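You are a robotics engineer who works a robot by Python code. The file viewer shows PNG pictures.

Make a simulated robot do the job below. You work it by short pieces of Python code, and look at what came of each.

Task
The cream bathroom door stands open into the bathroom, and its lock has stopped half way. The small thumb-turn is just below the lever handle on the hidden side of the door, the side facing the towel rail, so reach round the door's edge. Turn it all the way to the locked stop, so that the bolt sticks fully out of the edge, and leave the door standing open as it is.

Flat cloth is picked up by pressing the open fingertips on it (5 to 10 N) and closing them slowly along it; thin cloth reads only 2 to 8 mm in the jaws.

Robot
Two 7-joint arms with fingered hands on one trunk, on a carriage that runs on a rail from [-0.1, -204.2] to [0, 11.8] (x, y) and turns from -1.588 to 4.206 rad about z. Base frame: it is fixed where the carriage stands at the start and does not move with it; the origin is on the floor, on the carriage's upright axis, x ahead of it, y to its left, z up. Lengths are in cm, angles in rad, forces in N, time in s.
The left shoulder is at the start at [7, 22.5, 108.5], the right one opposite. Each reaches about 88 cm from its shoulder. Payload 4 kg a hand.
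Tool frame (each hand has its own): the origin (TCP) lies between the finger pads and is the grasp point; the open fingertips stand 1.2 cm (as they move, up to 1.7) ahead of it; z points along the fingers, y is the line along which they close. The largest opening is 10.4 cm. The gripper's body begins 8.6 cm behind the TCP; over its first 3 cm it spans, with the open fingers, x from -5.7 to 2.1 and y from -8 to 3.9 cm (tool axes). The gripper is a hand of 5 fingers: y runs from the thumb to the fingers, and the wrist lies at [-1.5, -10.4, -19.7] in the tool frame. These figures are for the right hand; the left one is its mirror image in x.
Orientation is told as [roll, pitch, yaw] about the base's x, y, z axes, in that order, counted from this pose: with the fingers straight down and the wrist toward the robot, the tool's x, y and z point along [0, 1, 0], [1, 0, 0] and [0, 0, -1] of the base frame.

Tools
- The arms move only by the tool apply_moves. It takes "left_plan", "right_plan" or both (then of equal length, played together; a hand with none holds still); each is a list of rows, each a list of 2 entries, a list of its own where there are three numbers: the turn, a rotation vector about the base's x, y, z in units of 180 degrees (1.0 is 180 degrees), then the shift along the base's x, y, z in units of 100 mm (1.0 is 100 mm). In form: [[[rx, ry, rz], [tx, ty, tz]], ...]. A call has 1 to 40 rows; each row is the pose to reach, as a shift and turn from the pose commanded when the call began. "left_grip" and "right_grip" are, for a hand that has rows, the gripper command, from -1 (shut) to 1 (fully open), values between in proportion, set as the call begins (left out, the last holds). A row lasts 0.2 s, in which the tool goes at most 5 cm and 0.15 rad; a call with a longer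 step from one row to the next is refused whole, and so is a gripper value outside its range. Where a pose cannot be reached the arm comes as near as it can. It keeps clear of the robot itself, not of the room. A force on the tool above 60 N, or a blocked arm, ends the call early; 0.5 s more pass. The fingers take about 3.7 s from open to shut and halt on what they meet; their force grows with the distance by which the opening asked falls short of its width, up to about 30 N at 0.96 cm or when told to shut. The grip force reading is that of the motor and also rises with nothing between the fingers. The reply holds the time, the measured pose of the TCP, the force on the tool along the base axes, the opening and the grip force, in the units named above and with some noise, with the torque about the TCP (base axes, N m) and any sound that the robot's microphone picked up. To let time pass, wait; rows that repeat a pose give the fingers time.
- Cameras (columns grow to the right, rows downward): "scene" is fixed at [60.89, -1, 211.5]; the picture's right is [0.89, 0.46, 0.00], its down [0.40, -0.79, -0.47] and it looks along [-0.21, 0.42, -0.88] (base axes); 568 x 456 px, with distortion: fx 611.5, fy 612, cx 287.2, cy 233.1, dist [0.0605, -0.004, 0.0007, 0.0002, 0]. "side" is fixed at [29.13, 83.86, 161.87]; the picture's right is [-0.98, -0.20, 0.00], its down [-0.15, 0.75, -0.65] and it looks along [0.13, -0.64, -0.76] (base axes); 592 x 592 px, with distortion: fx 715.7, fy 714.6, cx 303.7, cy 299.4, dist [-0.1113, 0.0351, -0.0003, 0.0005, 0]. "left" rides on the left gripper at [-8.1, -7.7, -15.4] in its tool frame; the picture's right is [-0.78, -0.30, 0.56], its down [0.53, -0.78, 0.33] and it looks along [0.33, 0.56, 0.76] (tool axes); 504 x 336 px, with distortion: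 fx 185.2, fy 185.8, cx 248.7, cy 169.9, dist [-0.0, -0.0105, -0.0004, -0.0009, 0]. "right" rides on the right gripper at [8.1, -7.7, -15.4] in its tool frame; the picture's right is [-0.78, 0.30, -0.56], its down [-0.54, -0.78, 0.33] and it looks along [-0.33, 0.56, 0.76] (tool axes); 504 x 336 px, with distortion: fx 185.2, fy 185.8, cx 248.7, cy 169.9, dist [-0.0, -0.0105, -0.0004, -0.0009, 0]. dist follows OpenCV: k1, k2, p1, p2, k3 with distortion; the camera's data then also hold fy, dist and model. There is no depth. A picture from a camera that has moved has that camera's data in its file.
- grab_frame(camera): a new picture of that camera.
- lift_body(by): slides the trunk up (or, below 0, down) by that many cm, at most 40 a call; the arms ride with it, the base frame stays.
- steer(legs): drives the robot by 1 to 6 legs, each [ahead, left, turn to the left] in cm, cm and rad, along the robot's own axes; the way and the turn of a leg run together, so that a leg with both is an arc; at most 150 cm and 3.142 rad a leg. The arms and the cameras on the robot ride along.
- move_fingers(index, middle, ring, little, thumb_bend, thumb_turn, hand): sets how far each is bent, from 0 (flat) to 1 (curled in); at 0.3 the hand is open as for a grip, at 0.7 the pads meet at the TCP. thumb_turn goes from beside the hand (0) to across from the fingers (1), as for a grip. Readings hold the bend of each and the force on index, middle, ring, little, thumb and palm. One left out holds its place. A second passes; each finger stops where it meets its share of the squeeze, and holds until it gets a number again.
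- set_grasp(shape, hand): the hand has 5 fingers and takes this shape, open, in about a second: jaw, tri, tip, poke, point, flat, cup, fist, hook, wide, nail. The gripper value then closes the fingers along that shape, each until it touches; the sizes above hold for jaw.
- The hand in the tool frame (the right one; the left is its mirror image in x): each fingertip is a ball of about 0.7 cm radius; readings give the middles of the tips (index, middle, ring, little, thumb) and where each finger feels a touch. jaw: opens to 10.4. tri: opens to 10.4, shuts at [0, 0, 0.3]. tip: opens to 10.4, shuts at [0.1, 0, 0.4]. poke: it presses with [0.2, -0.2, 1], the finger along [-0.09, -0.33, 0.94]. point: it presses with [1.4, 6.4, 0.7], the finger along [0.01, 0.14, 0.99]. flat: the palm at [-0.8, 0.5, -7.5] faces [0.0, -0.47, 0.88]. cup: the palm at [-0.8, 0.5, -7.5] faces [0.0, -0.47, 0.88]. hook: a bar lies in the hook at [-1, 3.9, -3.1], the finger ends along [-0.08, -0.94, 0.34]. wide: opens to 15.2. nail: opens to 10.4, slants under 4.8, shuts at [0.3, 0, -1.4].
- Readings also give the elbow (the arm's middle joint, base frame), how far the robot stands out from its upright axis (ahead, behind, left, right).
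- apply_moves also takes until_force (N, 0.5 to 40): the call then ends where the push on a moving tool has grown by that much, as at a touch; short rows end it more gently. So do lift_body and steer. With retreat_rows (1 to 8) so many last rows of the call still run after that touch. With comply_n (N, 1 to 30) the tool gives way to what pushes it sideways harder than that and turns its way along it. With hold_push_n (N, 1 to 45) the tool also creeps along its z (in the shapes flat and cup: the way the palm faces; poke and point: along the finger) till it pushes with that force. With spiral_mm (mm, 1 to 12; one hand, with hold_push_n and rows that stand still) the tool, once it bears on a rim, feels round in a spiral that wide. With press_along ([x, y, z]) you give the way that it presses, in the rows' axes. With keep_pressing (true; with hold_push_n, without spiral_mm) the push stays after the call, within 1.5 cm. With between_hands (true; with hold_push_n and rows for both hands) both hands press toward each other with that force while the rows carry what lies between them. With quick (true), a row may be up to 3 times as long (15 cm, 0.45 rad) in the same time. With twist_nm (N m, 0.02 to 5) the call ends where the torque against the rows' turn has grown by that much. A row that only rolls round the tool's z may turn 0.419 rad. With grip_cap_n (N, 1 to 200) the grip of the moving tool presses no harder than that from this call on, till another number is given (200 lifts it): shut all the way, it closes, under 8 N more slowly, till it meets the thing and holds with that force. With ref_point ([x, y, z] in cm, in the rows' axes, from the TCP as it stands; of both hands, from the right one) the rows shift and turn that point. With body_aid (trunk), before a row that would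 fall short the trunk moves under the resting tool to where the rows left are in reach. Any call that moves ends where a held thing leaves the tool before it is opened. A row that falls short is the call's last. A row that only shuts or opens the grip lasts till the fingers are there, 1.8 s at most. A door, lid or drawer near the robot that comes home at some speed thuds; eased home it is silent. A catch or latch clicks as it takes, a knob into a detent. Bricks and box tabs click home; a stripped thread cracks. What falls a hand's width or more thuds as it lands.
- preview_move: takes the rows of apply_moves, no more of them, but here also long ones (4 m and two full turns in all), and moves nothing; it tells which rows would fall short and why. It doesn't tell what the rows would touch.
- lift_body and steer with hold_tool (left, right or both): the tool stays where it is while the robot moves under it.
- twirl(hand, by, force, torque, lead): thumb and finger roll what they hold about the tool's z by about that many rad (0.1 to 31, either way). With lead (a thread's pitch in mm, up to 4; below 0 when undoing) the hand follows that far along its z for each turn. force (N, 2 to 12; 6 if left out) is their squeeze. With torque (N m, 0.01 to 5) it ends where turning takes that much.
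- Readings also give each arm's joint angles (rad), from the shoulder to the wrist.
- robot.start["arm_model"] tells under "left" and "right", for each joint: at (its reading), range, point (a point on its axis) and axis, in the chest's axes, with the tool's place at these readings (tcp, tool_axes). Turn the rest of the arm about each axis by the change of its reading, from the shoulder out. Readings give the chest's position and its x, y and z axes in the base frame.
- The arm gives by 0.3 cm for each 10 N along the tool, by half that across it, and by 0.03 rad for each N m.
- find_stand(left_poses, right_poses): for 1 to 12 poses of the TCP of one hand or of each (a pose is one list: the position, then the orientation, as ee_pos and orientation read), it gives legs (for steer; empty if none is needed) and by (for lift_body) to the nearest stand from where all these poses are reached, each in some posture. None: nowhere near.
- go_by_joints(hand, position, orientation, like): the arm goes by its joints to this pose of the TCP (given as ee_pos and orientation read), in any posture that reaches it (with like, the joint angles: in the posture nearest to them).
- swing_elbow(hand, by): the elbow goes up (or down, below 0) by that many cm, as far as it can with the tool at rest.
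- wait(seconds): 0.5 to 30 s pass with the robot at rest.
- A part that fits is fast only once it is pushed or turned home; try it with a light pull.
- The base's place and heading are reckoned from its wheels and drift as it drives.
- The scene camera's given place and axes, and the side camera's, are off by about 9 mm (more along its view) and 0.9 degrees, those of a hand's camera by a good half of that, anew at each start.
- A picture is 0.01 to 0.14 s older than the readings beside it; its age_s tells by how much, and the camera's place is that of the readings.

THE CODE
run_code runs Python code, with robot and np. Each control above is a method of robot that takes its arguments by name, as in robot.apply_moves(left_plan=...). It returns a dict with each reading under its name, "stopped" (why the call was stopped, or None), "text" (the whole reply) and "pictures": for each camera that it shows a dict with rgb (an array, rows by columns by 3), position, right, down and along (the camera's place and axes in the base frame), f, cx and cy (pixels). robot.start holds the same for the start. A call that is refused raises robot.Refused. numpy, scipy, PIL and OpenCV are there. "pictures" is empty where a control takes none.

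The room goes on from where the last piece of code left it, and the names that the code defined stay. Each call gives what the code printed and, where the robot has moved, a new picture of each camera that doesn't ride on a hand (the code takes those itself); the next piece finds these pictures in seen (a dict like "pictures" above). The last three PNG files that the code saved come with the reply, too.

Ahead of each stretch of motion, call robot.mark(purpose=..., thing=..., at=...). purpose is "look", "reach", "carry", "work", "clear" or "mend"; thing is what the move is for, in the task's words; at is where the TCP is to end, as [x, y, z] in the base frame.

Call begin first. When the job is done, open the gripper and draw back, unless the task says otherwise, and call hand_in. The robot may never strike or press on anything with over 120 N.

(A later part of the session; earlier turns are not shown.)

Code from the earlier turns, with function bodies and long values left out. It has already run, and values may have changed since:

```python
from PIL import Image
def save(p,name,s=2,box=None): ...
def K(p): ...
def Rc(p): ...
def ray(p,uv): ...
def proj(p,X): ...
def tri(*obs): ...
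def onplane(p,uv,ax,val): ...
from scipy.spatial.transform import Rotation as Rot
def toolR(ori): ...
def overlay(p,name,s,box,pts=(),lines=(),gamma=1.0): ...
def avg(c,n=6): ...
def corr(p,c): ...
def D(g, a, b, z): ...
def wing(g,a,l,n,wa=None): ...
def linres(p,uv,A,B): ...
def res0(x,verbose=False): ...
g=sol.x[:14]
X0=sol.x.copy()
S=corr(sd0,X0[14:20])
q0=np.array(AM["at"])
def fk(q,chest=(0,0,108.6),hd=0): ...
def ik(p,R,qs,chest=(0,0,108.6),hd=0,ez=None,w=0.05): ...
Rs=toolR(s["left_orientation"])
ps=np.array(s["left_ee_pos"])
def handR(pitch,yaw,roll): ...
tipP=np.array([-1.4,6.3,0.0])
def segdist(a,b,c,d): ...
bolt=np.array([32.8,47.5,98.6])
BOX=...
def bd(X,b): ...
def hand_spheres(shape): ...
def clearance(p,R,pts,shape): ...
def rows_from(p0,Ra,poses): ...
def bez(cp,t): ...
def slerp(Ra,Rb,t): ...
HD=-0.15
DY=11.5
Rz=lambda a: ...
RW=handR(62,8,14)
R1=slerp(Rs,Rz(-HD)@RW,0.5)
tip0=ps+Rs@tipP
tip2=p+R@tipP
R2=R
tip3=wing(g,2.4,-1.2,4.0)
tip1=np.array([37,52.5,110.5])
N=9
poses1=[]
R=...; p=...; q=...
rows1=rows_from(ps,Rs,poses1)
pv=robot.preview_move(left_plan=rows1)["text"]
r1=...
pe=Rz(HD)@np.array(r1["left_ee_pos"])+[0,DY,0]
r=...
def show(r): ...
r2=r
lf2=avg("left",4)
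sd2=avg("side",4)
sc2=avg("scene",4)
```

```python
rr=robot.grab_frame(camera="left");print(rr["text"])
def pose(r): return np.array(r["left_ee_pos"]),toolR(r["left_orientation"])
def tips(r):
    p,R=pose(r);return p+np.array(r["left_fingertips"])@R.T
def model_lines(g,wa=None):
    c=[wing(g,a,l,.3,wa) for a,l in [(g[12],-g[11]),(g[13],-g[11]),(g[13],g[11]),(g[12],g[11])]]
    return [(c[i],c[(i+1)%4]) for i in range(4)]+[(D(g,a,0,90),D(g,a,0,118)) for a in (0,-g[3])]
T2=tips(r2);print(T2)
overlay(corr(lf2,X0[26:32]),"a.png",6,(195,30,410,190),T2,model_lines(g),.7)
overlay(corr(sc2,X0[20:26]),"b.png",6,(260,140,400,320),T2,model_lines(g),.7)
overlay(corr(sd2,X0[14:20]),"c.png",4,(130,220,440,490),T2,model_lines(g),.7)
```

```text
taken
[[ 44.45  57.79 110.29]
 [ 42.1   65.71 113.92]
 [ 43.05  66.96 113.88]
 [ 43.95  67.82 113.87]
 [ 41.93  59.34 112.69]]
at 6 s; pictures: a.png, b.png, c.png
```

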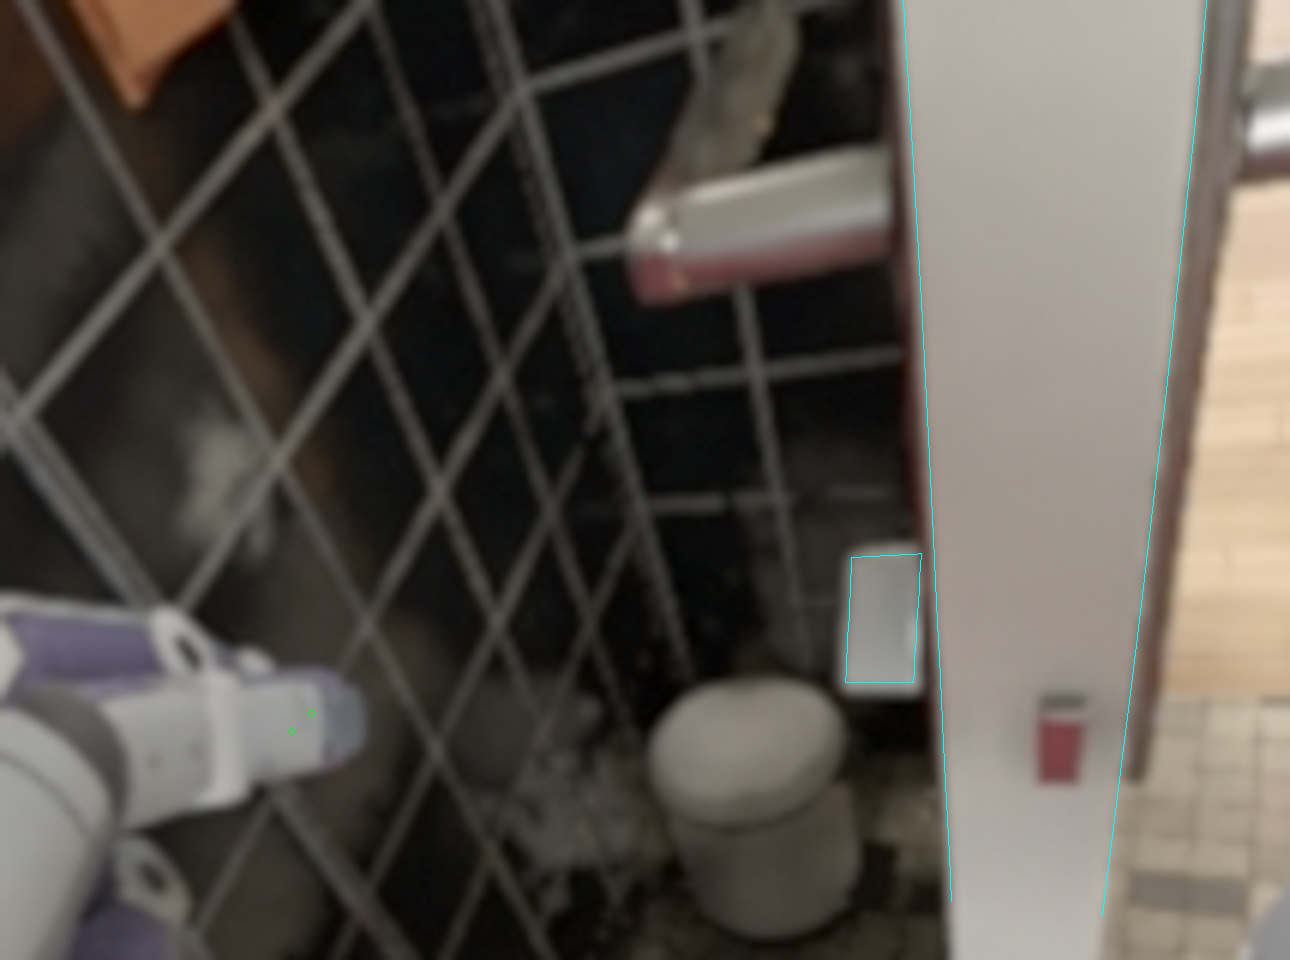

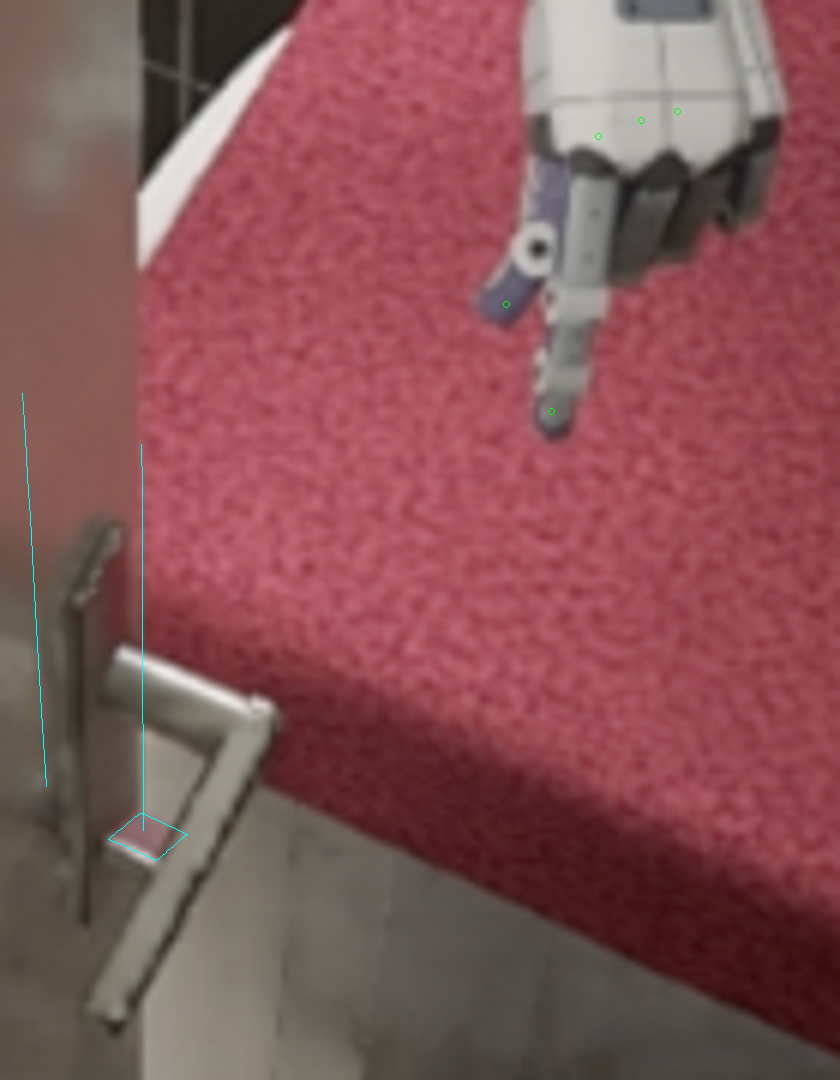

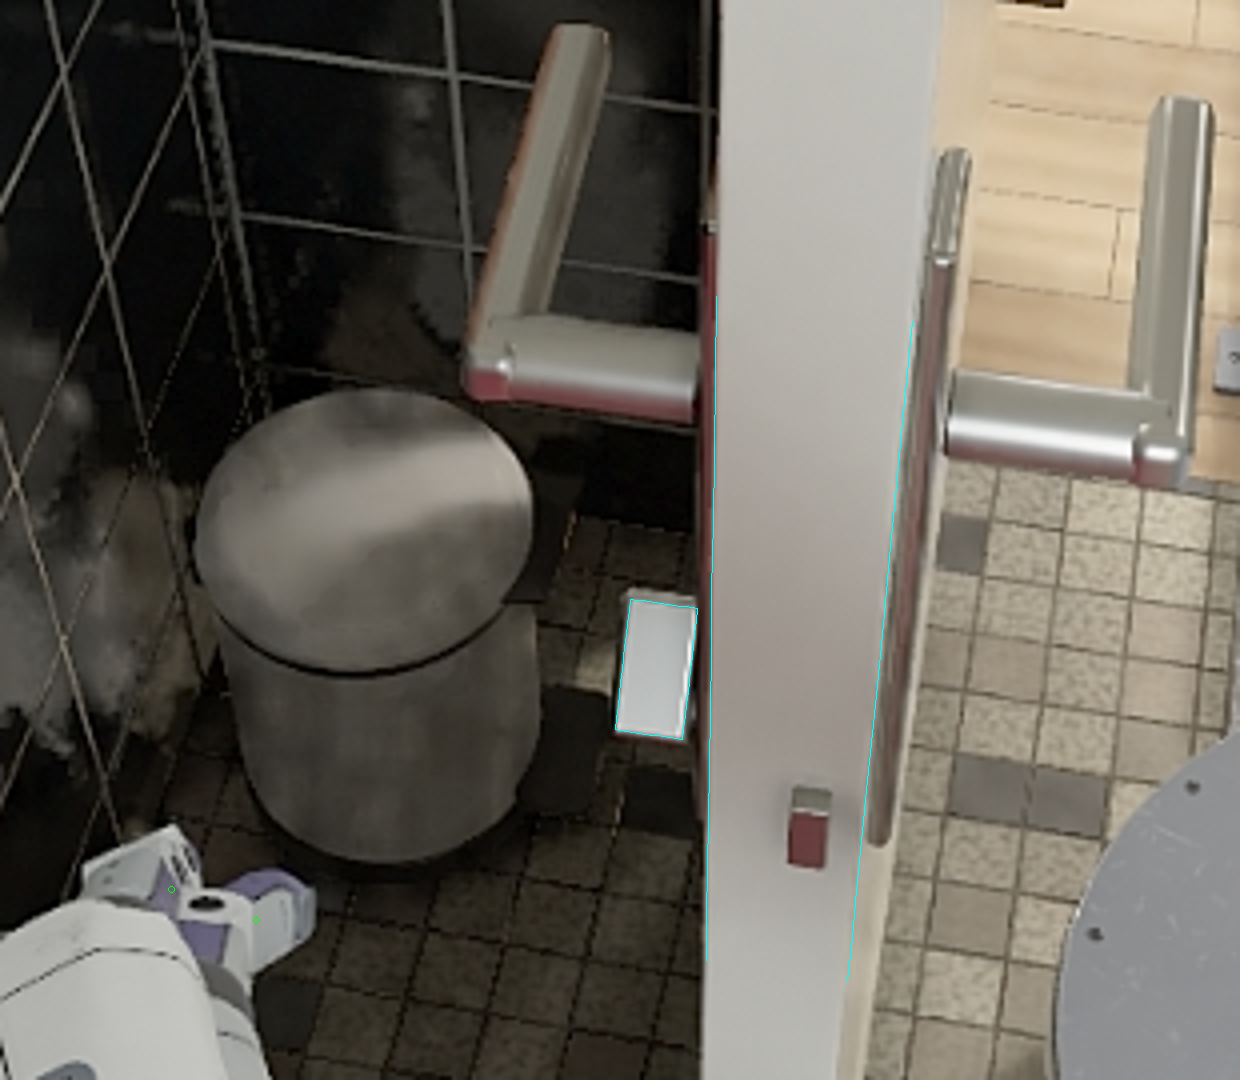

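```python
RW=handR(62,8,14)
tipP=np.array(r2["left_fingertips"][0])
tip3=wing(g,2.15,-1.2,3.0)
robot.mark(purpose="reach",thing="thumb-turn",at=list(tip3-RW@tipP))
r=robot.move_fingers(thumb_bend=0.25,thumb_turn=0.97,hand="left");show(r)
tipP=np.array(r["left_fingertips"][0])
pc,Rcur=pose(r);tip2=pc+Rcur@tipP
N=10;poses2=[]
q=np.array(r["left_joint angles"])
CH=(0,11.2,108.6)
for i in range(1,N+1):
    t=i/N;t=1-(1-t)**1.3;R=slerp(Rcur,RW,t);tp=bez([tip2,[39.5,49,105],tip3],t);p=tp-R@tipP;poses2.append((p,R))
    q,e=ik(p,R,q,CH,HD);pts=fk(q,CH,HD)[2];print("%.2f"%e,p,q,pts[3],clearance(p,R,pts,"point"))
rows2=rows_from(pc,Rcur,poses2)
pv=robot.preview_move(left_plan=rows2)["text"];print(pv)
if pv.startswith("every row") and r["left_fingertips"][4][1]<-4:
    r=robot.apply_moves(left_plan=rows2);show(r);r3=r
    lf3=avg("left",4);sd3=avg("side",4);sc3=avg("scene",4)
    T3=tips(r3);print(T3,tip3)
    overlay(corr(lf3,X0[26:32]),"a.png",7,(180,80,340,220),T3,model_lines(g),.7)
    overlay(corr(sc3,X0[20:26]),"b.png",8,(255,200,375,320),T3,model_lines(g),.7)
    overlay(corr(sd3,X0[14:20]),"c.png",6,(200,320,380,490),T3,model_lines(g),.7)
```

```text
stopped: None
time: 7.2
left_ee_pos: [41.51, 63.07, 108.98]
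left_orientation: [-0.225, -0.188, -0.861]
left_ft_force: [0.4, -1.0, 0.5]
left_mean force: [-0.06, 0.01, 0.07]
left_ft_torque: [-0.01, -0.01, -0.02]
left_opening: 11.03
left_finger_force: 0.0
left_shape: fingers
left_bend: [0.29, 1.0, 0.99, 0.99, 0.34, 0.95]
left_finger forces: [0.0, 0.1, 0.0, 0.0, 0.0, 0.1]
left_fingertips: [[-1.35, 6.34, 0.01], [0.84, -0.72, -5.84], [2.42, -0.91, -6.18], [3.8, -0.93, -6.6], [-0.47, -6.23, 0.09]]
left_joint angles: [-0.126, 1.403, 1.004, 1.299, 2.04, -2.007, -0.642]
left_elbow: [15.79, 65.5, 104.54]
robot x, y, heading: [-0.32, 11.63, -0.15]
chest position: [-0.05, 11.18, 108.48]
0.00 [ 40.81  61.15 107.39] [-0.21  1.36  1.03  1.36  2.12 -2.   -0.67] [ 15.2   65.65 103.09] [(7.5, 'upper', 'fhandle'), (10.5, 'index', 'hlever'), (13.1, 'fist', 'door')]
0.00 [ 40.26  59.36 105.9 ] [-0.21  1.32  0.99  1.41  2.18 -1.99 -0.7 ] [ 14.92  65.45 101.8 ] [(7.7, 'upper', 'fhandle'), (8.4, 'index', 'door'), (11.1, 'fist', 'door')]
0.00 [ 39.82  57.69 104.52] [-0.21  1.29  0.95  1.45  2.24 -1.99 -0.74] [ 14.73  65.26 100.8 ] [(6.5, 'index', 'door'), (7.9, 'upper', 'fhandle'), (9.4, 'fist', 'door')]
0.00 [ 39.5   56.15 103.25] [-0.22  1.27  0.9   1.48  2.29 -1.98 -0.79] [ 14.62  65.09 100.09] [(4.9, 'index', 'door'), (7.8, 'fist', 'door'), (8.0, 'upper', 'fhandle')]
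0.00 [ 39.27  54.74 102.09] [-0.22  1.26  0.84  1.5   2.34 -1.98 -0.84] [14.6  64.97 99.63] [(3.5, 'index', 'door'), (6.5, 'fist', 'door'), (7.9, 'palm', 'door')]
0.00 [ 39.12  53.45 101.04] [-0.21  1.26  0.77  1.52  2.38 -1.97 -0.89] [14.68 64.9  99.4 ] [(2.5, 'index', 'door'), (5.3, 'fist', 'door'), (6.9, 'palm', 'door')]
0.00 [ 39.04  52.29 100.11] [-0.2   1.26  0.71  1.53  2.42 -1.96 -0.95] [14.85 64.87 99.38] [(1.9, 'index', 'plate'), (4.3, 'fist', 'door'), (6.0, 'palm', 'door')]
0.00 [39.01 51.27 99.3 ] [-0.19  1.27  0.64  1.54  2.45 -1.96 -1.  ] [15.1  64.88 99.54] [(1.2, 'index', 'plate'), (3.6, 'fist', 'door'), (5.3, 'palm', 'door')]
0.00 [39.01 50.43 98.63] [-0.17  1.28  0.57  1.54  2.48 -1.95 -1.06] [15.39 64.91 99.82] [(0.8, 'index', 'plate'), (3.1, 'fist', 'door'), (4.7, 'palm', 'door')]
0.00 [39.03 49.87 98.18] [-0.16  1.29  0.51  1.54  2.51 -1.95 -1.1 ] [ 15.63  64.95 100.1 ] [(0.6, 'index', 'plate'), (2.8, 'fist', 'door'), (4.4, 'palm', 'door')]
every row is in reach
left fingertips at the last pose, as now bent (base frame): [[37.7, 44.5, 101.4], [41.5, 53.0, 102.7], [43.1, 53.1, 102.5], [44.5, 53.2, 102.5], [38.5, 55.5, 95.4]]
stopped: None
time: 9.7
left_ee_pos: [39.05, 49.71, 98.37]
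left_orientation: [-0.27, -0.474, -1.586]
left_ft_force: [-0.5, 0.3, -0.2]
left_ft_torque: [-0.02, -0.03, -0.02]
left_opening: 11.2
left_finger_force: 0.1
left_shape: fingers
left_bend: [0.29, 1.0, 0.99, 0.99, 0.16, 0.96]
left_finger forces: [0.0, 0.0, 0.0, 0.1, 0.0, 0.1]
left_fingertips: [[-1.35, 6.34, 0.01], [0.84, -0.72, -5.84], [2.42, -0.91, -6.18], [3.8, -0.93, -6.6], [-0.49, -6.48, 0.05]]
left_joint angles: [-0.141, 1.295, 0.506, 1.543, 2.508, -1.944, -1.093]
left_elbow: [15.48, 64.98, 100.03]
left joints allow a turn about the tool's z of: [0.349, -2.618]
robot x, y, heading: [-0.32, 11.63, -0.15]
chest position: [-0.06, 11.17, 108.46]
[[ 37.66  44.25 101.58]
 [ 41.46  52.78 102.85]
 [ 43.08  52.88 102.68]
 [ 44.52  52.9  102.7 ]
 [ 38.65  55.52  95.49]] [ 37.66  44.4  101.39]
at 10 s; pictures: scene, side, a.png, b.png, c.png
```

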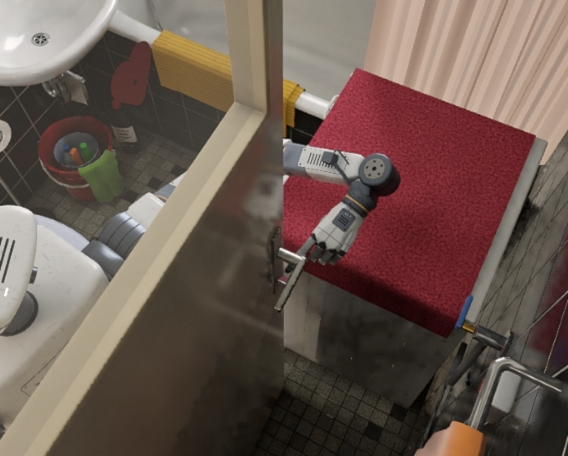

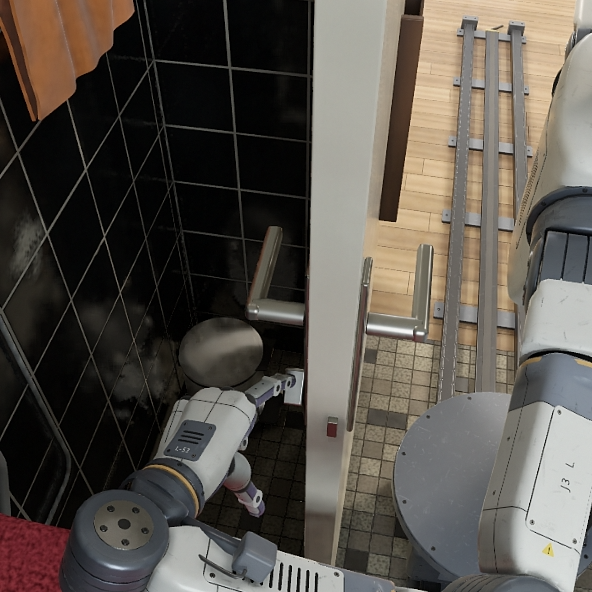

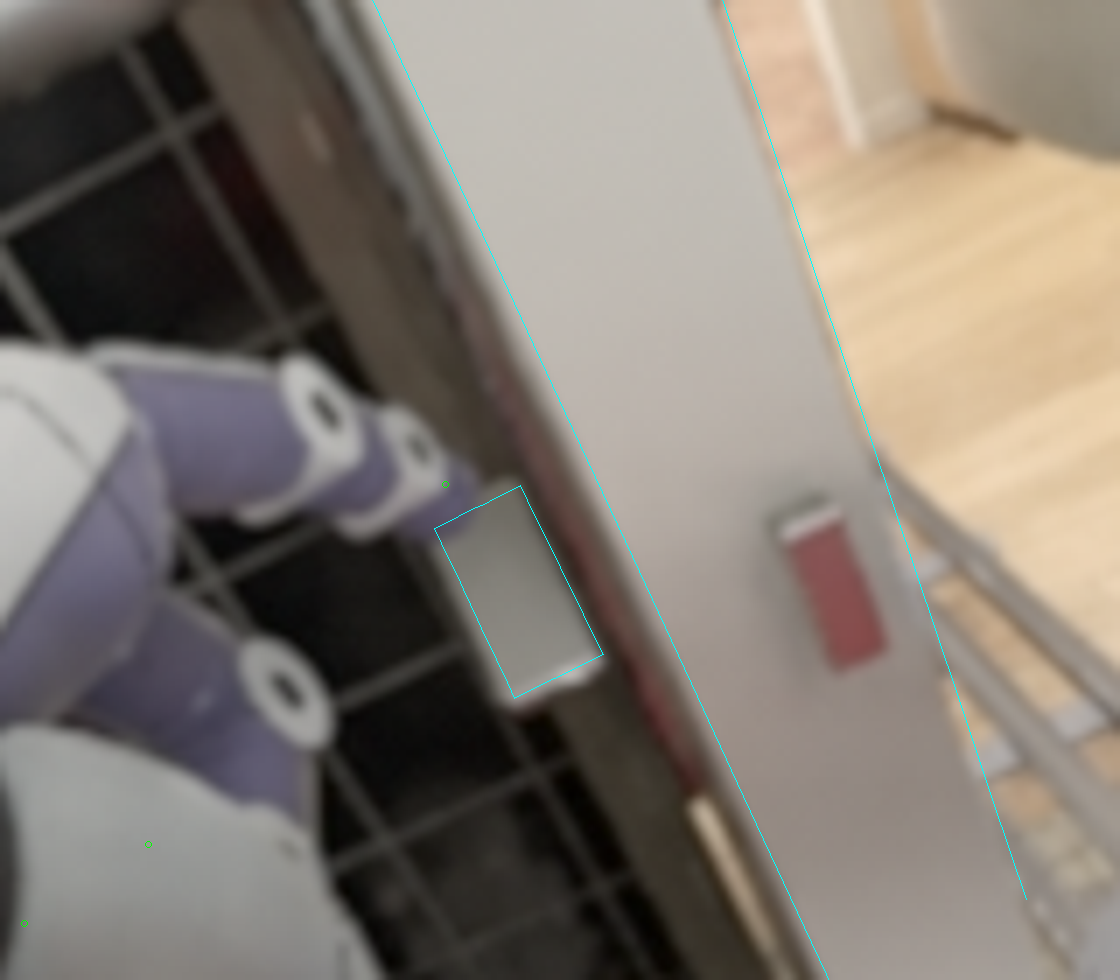

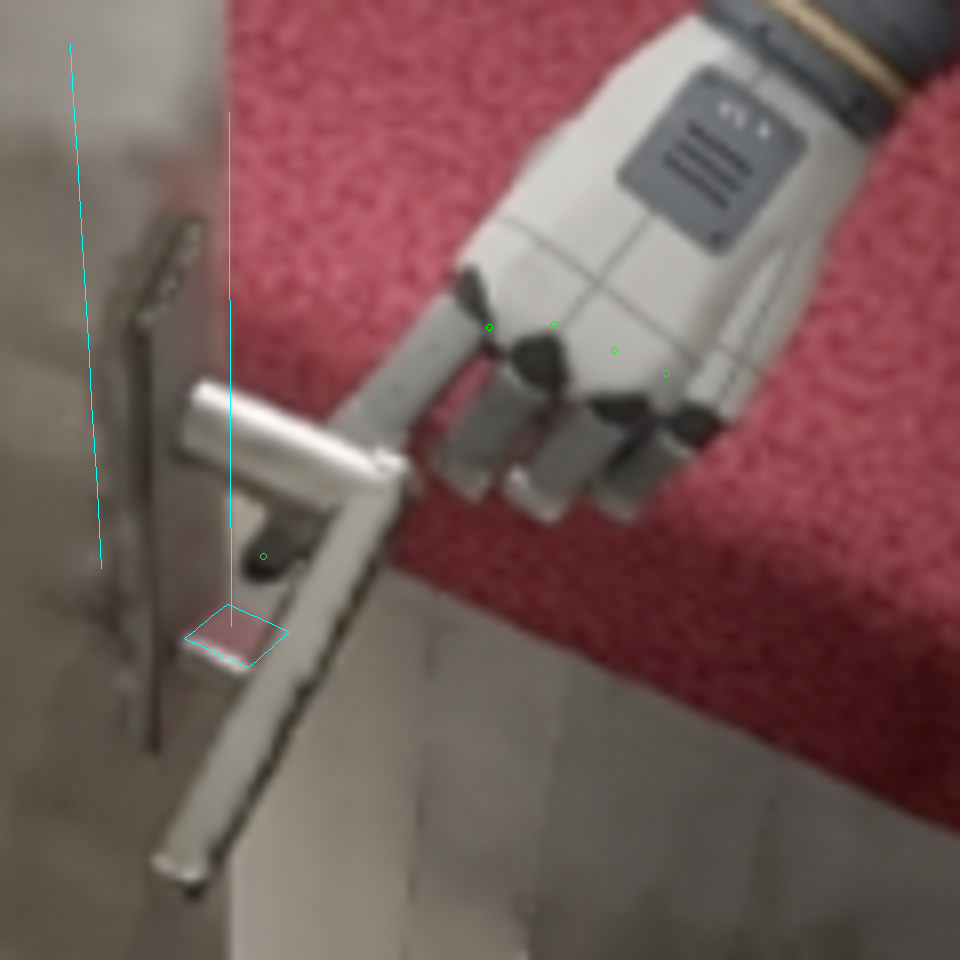

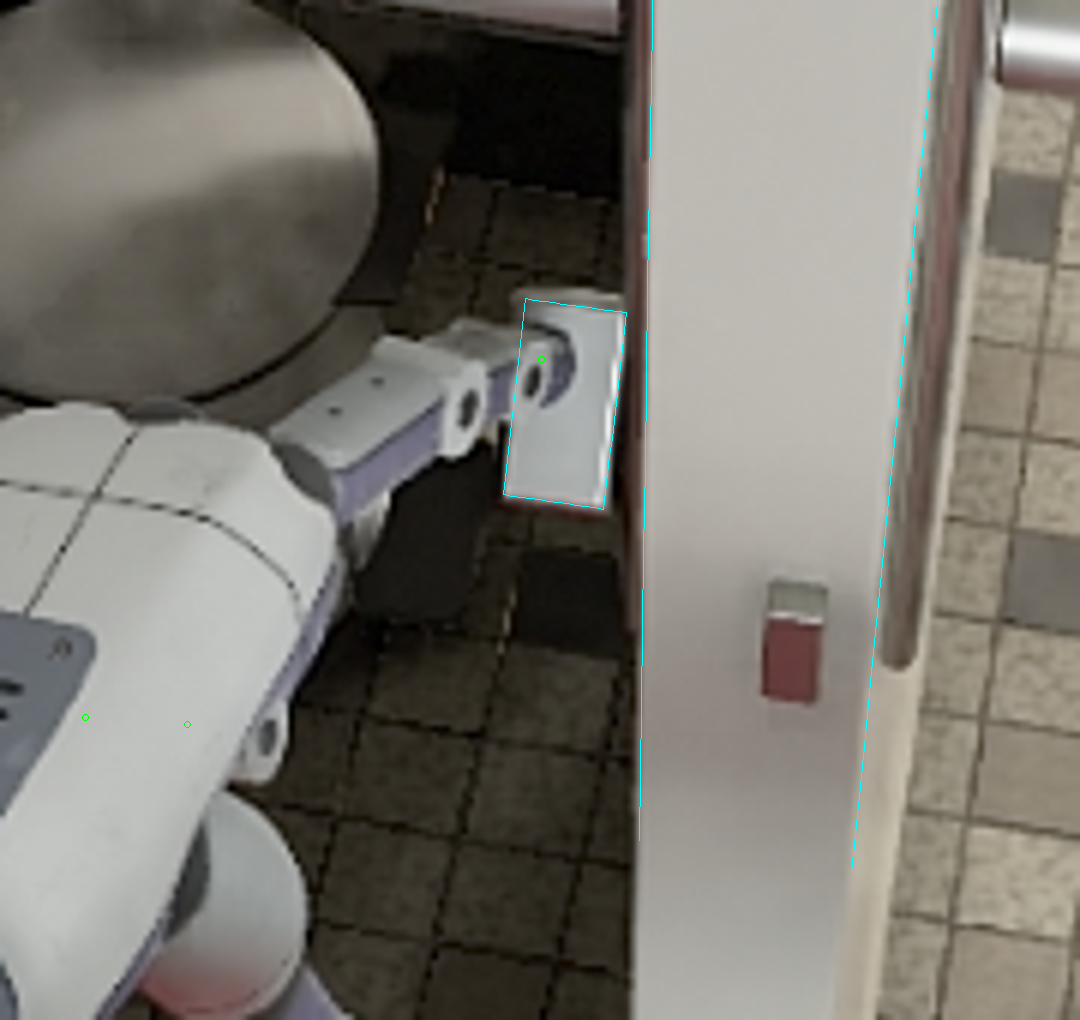

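```python
tipP=np.array(r3["left_fingertips"][0])
pc,Rcur=pose(r3);tp0=pc+Rcur@tipP
Rx=lambda a:Rot.from_rotvec([a,0,0]).as_matrix()
A_=2.0;L_=-1.35
tc=wing(g,A_,L_,1.0)
ps4=[(tp0+(tc-tp0)*t-Rcur@tipP,Rcur) for t in (.22,.44,.66,.85,1)]
for wa in np.linspace(g[10],np.radians(20),5)[1:]:
    R=Rx(0.25*(g[10]-wa))@Rcur;ps4.append((wing(g,A_,L_,1.0,wa)-R@tipP,R))
print(R[:,2],Rcur[:,2],clearance(*ps4[-1],None,"point"))
robot.mark(purpose="work",thing="thumb-turn",at=list(ps4[-1][0]))
r=robot.apply_moves(left_plan=rows_from(pc,Rcur,ps4),until_force=12);show(r);r4=r
lf4=avg("left",4);sd4=avg("side",4);sc4=avg("scene",4)
T4=tips(r4);print(T4[0],ps4[-1][0]+ps4[-1][1]@tipP)
def pair(ps_,name,s,box,gamma=.8):
    ims=[Image.fromarray((255*(np.asarray(p["rgb"])/255.)**gamma).astype(np.uint8)).crop(box) for p in ps_]
    ims=[np.asarray(i.resize((int(i.width*s),int(i.height*s)),Image.BICUBIC)) for i in ims]
    Image.fromarray(np.hstack(ims)).save(name)
overlay(corr(lf4,X0[26:32]),"a.png",7,(180,80,340,220),T4,model_lines(g,np.radians(20)),.7)
pair([sc3,sc4],"b.png",9,(255,220,325,320))
pair([sd3,sd4],"c.png",8,(265,350,360,455))
```

```text
[-0.27 -0.33 -0.9 ] [-0.27 -0.44 -0.86] [(0.5, 'index', 'plate'), (2.0, 'fist', 'plate'), (2.9, 'palm', 'door')]
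stopped: None
time: 11.9
left_ee_pos: [39.1, 48.19, 97.36]
left_orientation: [-0.274, -0.356, -1.584]
left_ft_force: [0.2, 2.4, 3.5]
left_ft_torque: [-0.21, 0.07, -0.01]
left_opening: 11.21
left_finger_force: 1.8
left_shape: fingers
left_bend: [0.28, 1.0, 0.99, 0.99, 0.16, 0.96]
left_finger forces: [3.3, 0.0, 0.0, 0.1, 0.0, 0.0]
left_fingertips: [[-1.41, 6.28, -0.01], [0.84, -0.72, -5.84], [2.42, -0.91, -6.18], [3.8, -0.93, -6.6], [-0.49, -6.48, 0.05]]
left_touch: [[-1.16, 6.35, 0.53], -, -, -, -]
left_joint angles: [-0.154, 1.309, 0.504, 1.644, 2.424, -1.894, -1.044]
left_elbow: [15.79, 65.15, 100.47]
left joints allow a turn about the tool's z of: [1.396, -2.618]
robot x, y, heading: [-0.32, 11.63, -0.15]
chest position: [-0.07, 11.19, 108.47]
[37.67 42.46 99.92] [37.57 42.04 99.89]
at 12 s; pictures: scene, side, a.png, b.png, c.png
```

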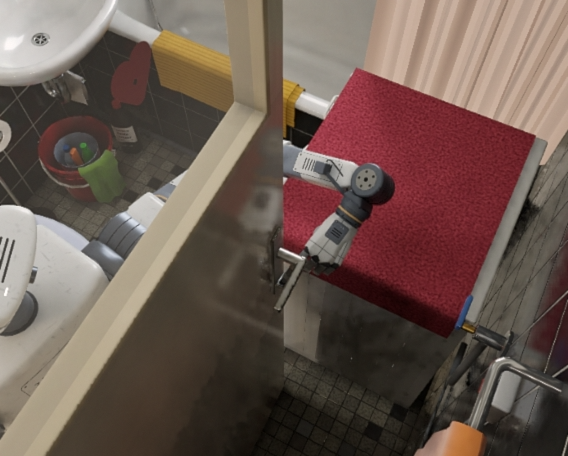

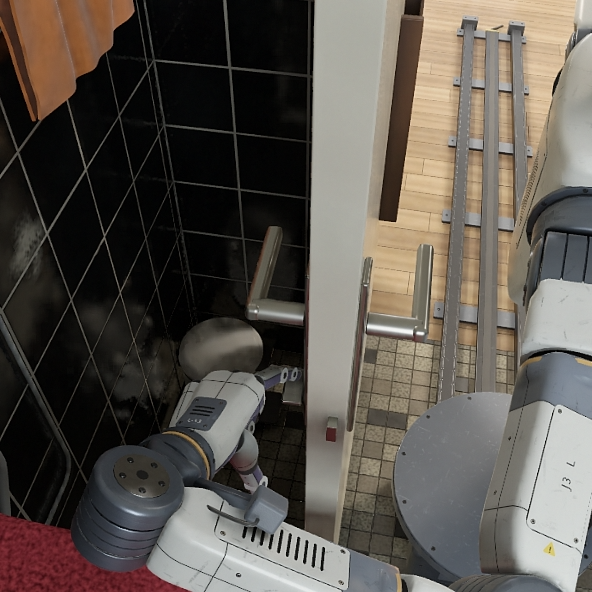

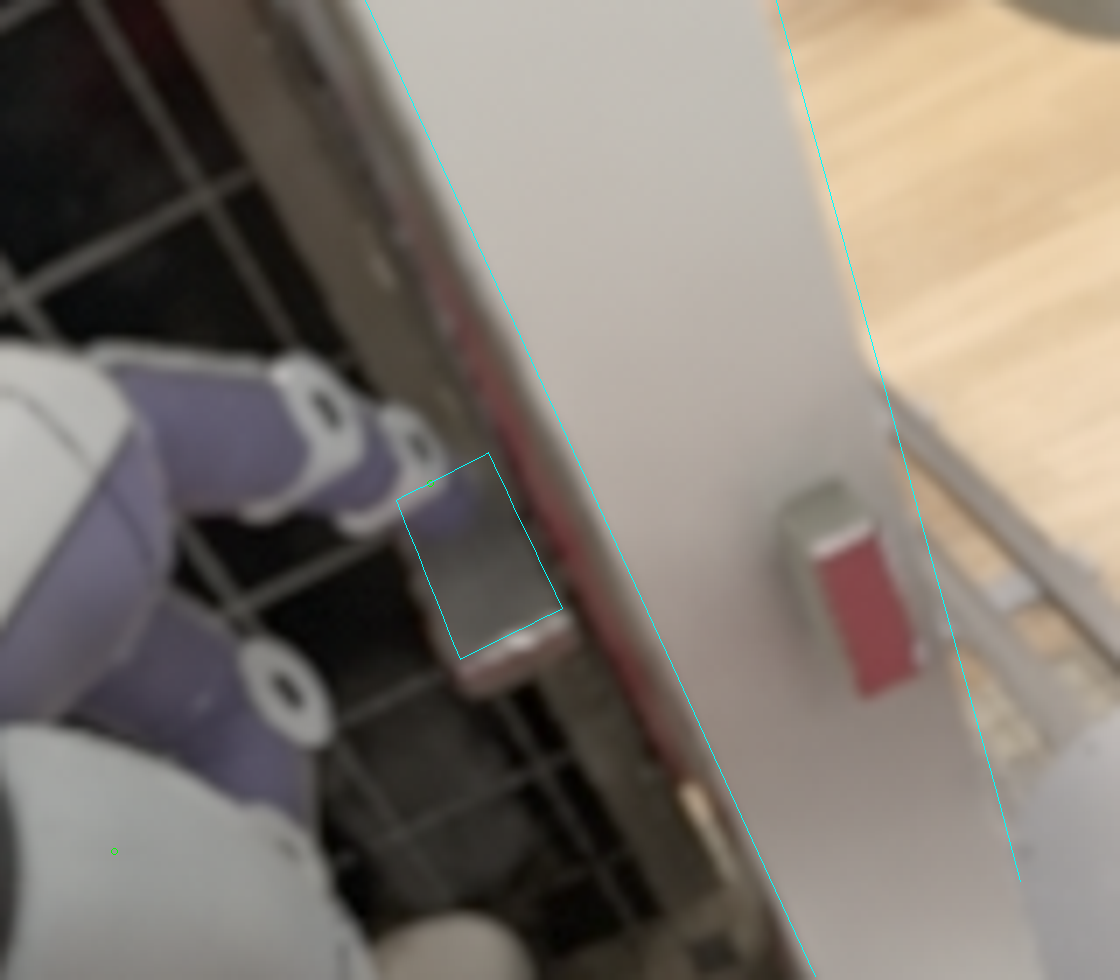

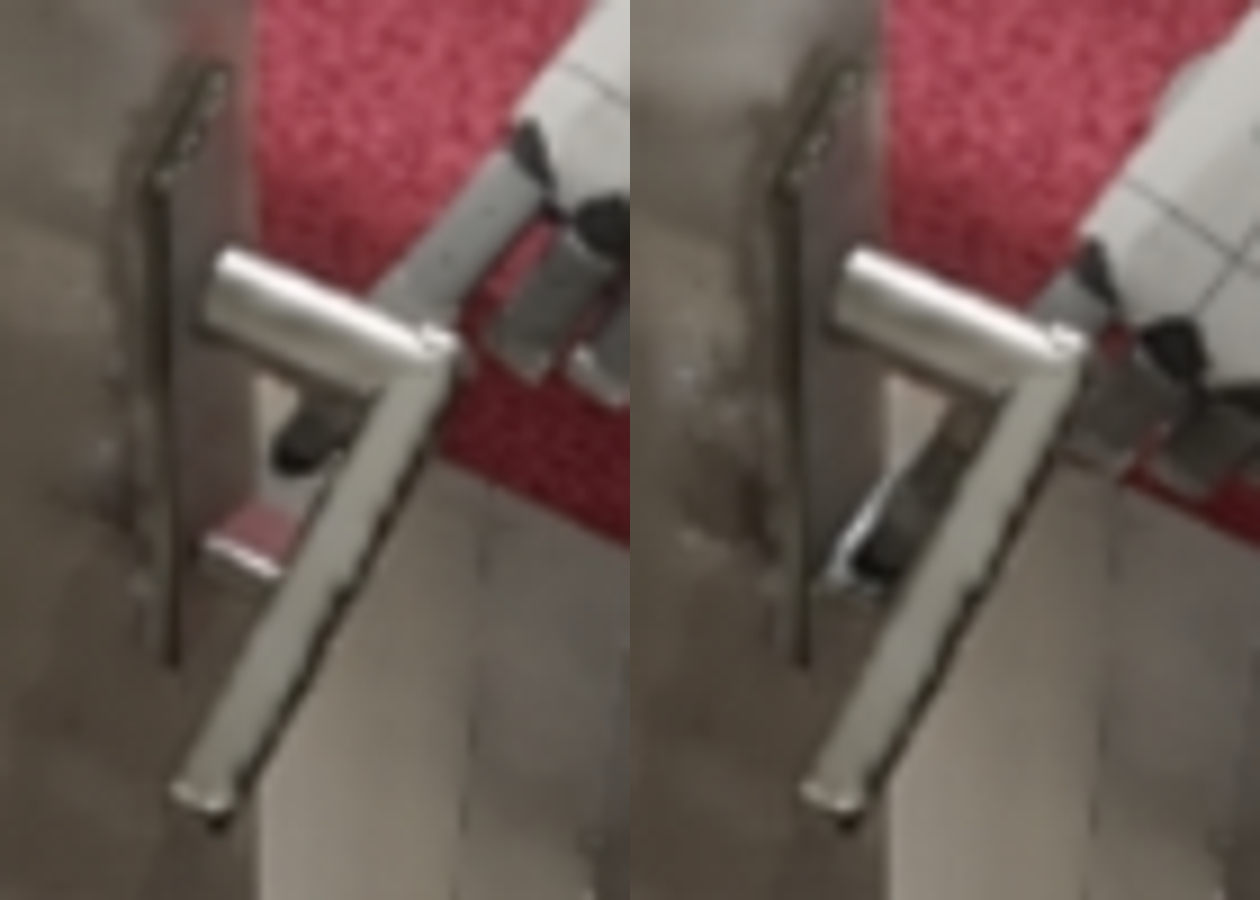

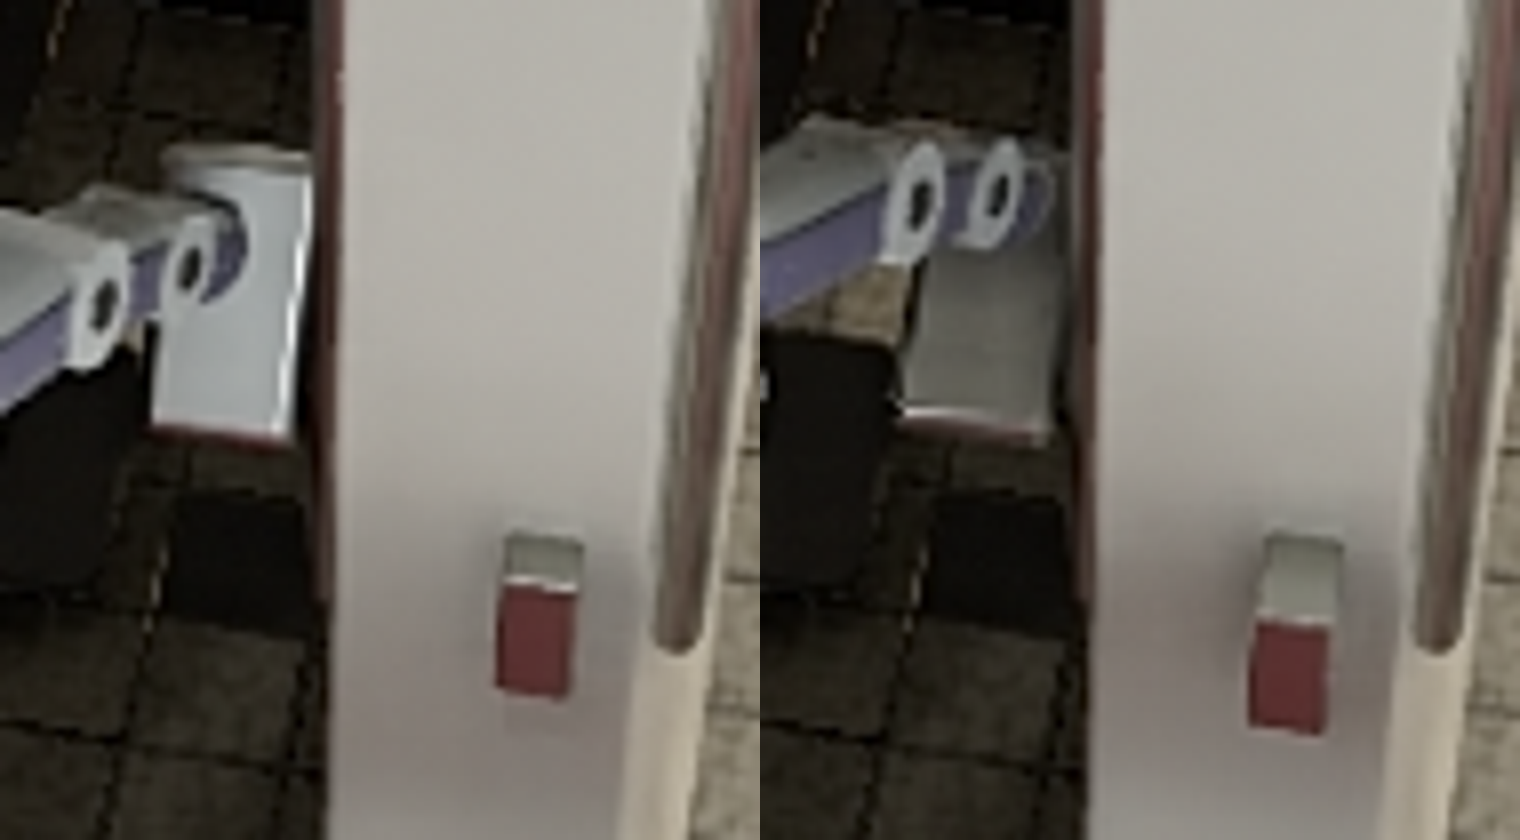

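```python
pcmd,Rcmd=ps4[-1]
ps5=[]
for wa in np.radians(np.r_[np.linspace(20,0,5)[1:],np.linspace(0,-30,10)[1:]]):
    R=Rx(0.25*(g[10]-max(wa,0)))@Rcur
    tp=wing(g,A_,L_,1.0,wa)
    if wa<0: tp[1]=0.5*(tp[1]+wing(g,A_,L_,1.0,0)[1])
    ps5.append((tp-R@tipP,R))
robot.mark(purpose="work",thing="thumb-turn",at=list(ps5[6][0]))
r=robot.apply_moves(left_plan=rows_from(pcmd,Rcmd,ps5),until_force=8);show(r);r5=r
lf5=avg("left",4);sd5=avg("side",4);sc5=avg("scene",4)
T5=tips(r5);print(T5[0])
overlay(corr(lf5,X0[26:32]),"a.png",7,(180,80,340,220),T5,model_lines(g,0),.7)
pair([sc4,sc5],"b.png",9,(255,220,325,320))
pair([sd4,sd5],"c.png",8,(265,350,360,455))
```

```text
stopped: stopped in row 13 (left hand): the force on the tool changed by as much as was asked; the commanded pose now lies on the row's line, as far along as the tool got
time: 14.9
left_ee_pos: [38.75, 47.79, 97.3]
left_orientation: [-0.274, -0.28, -1.586]
left_ft_force: [-0.6, 1.9, 4.3]
left_ft_torque: [-0.25, 0.07, -0.07]
left_opening: 11.35
left_finger_force: 1.8
left_shape: fingers
left_bend: [0.28, 1.0, 0.99, 0.99, 0.16, 0.96]
left_finger forces: [3.6, 0.0, 0.1, 0.0, 0.0, 0.1]
left_fingertips: [[-1.5, 6.44, -0.09], [0.84, -0.72, -5.84], [2.42, -0.91, -6.18], [3.8, -0.93, -6.6], [-0.49, -6.48, 0.05]]
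left_touch: [[-1.48, 6.17, 0.44], -, -, -, -]
left_joint angles: [-0.152, 1.333, 0.501, 1.681, 2.384, -1.885, -1.018]
left_elbow: [15.73, 65.15, 101.12]
left joints allow a turn about the tool's z of: [1.571, -2.443]
robot x, y, heading: [-0.32, 11.62, -0.15]
chest position: [-0.09, 11.17, 108.46]
heard: click
stopped in row 13 (left hand): the force on the tool changed by as much as was asked; the commanded pose now lies on the row's line, as far along as the tool got
[37.24 41.76 99.55]
at 15 s; pictures: scene, side, a.png, b.png, c.png
```

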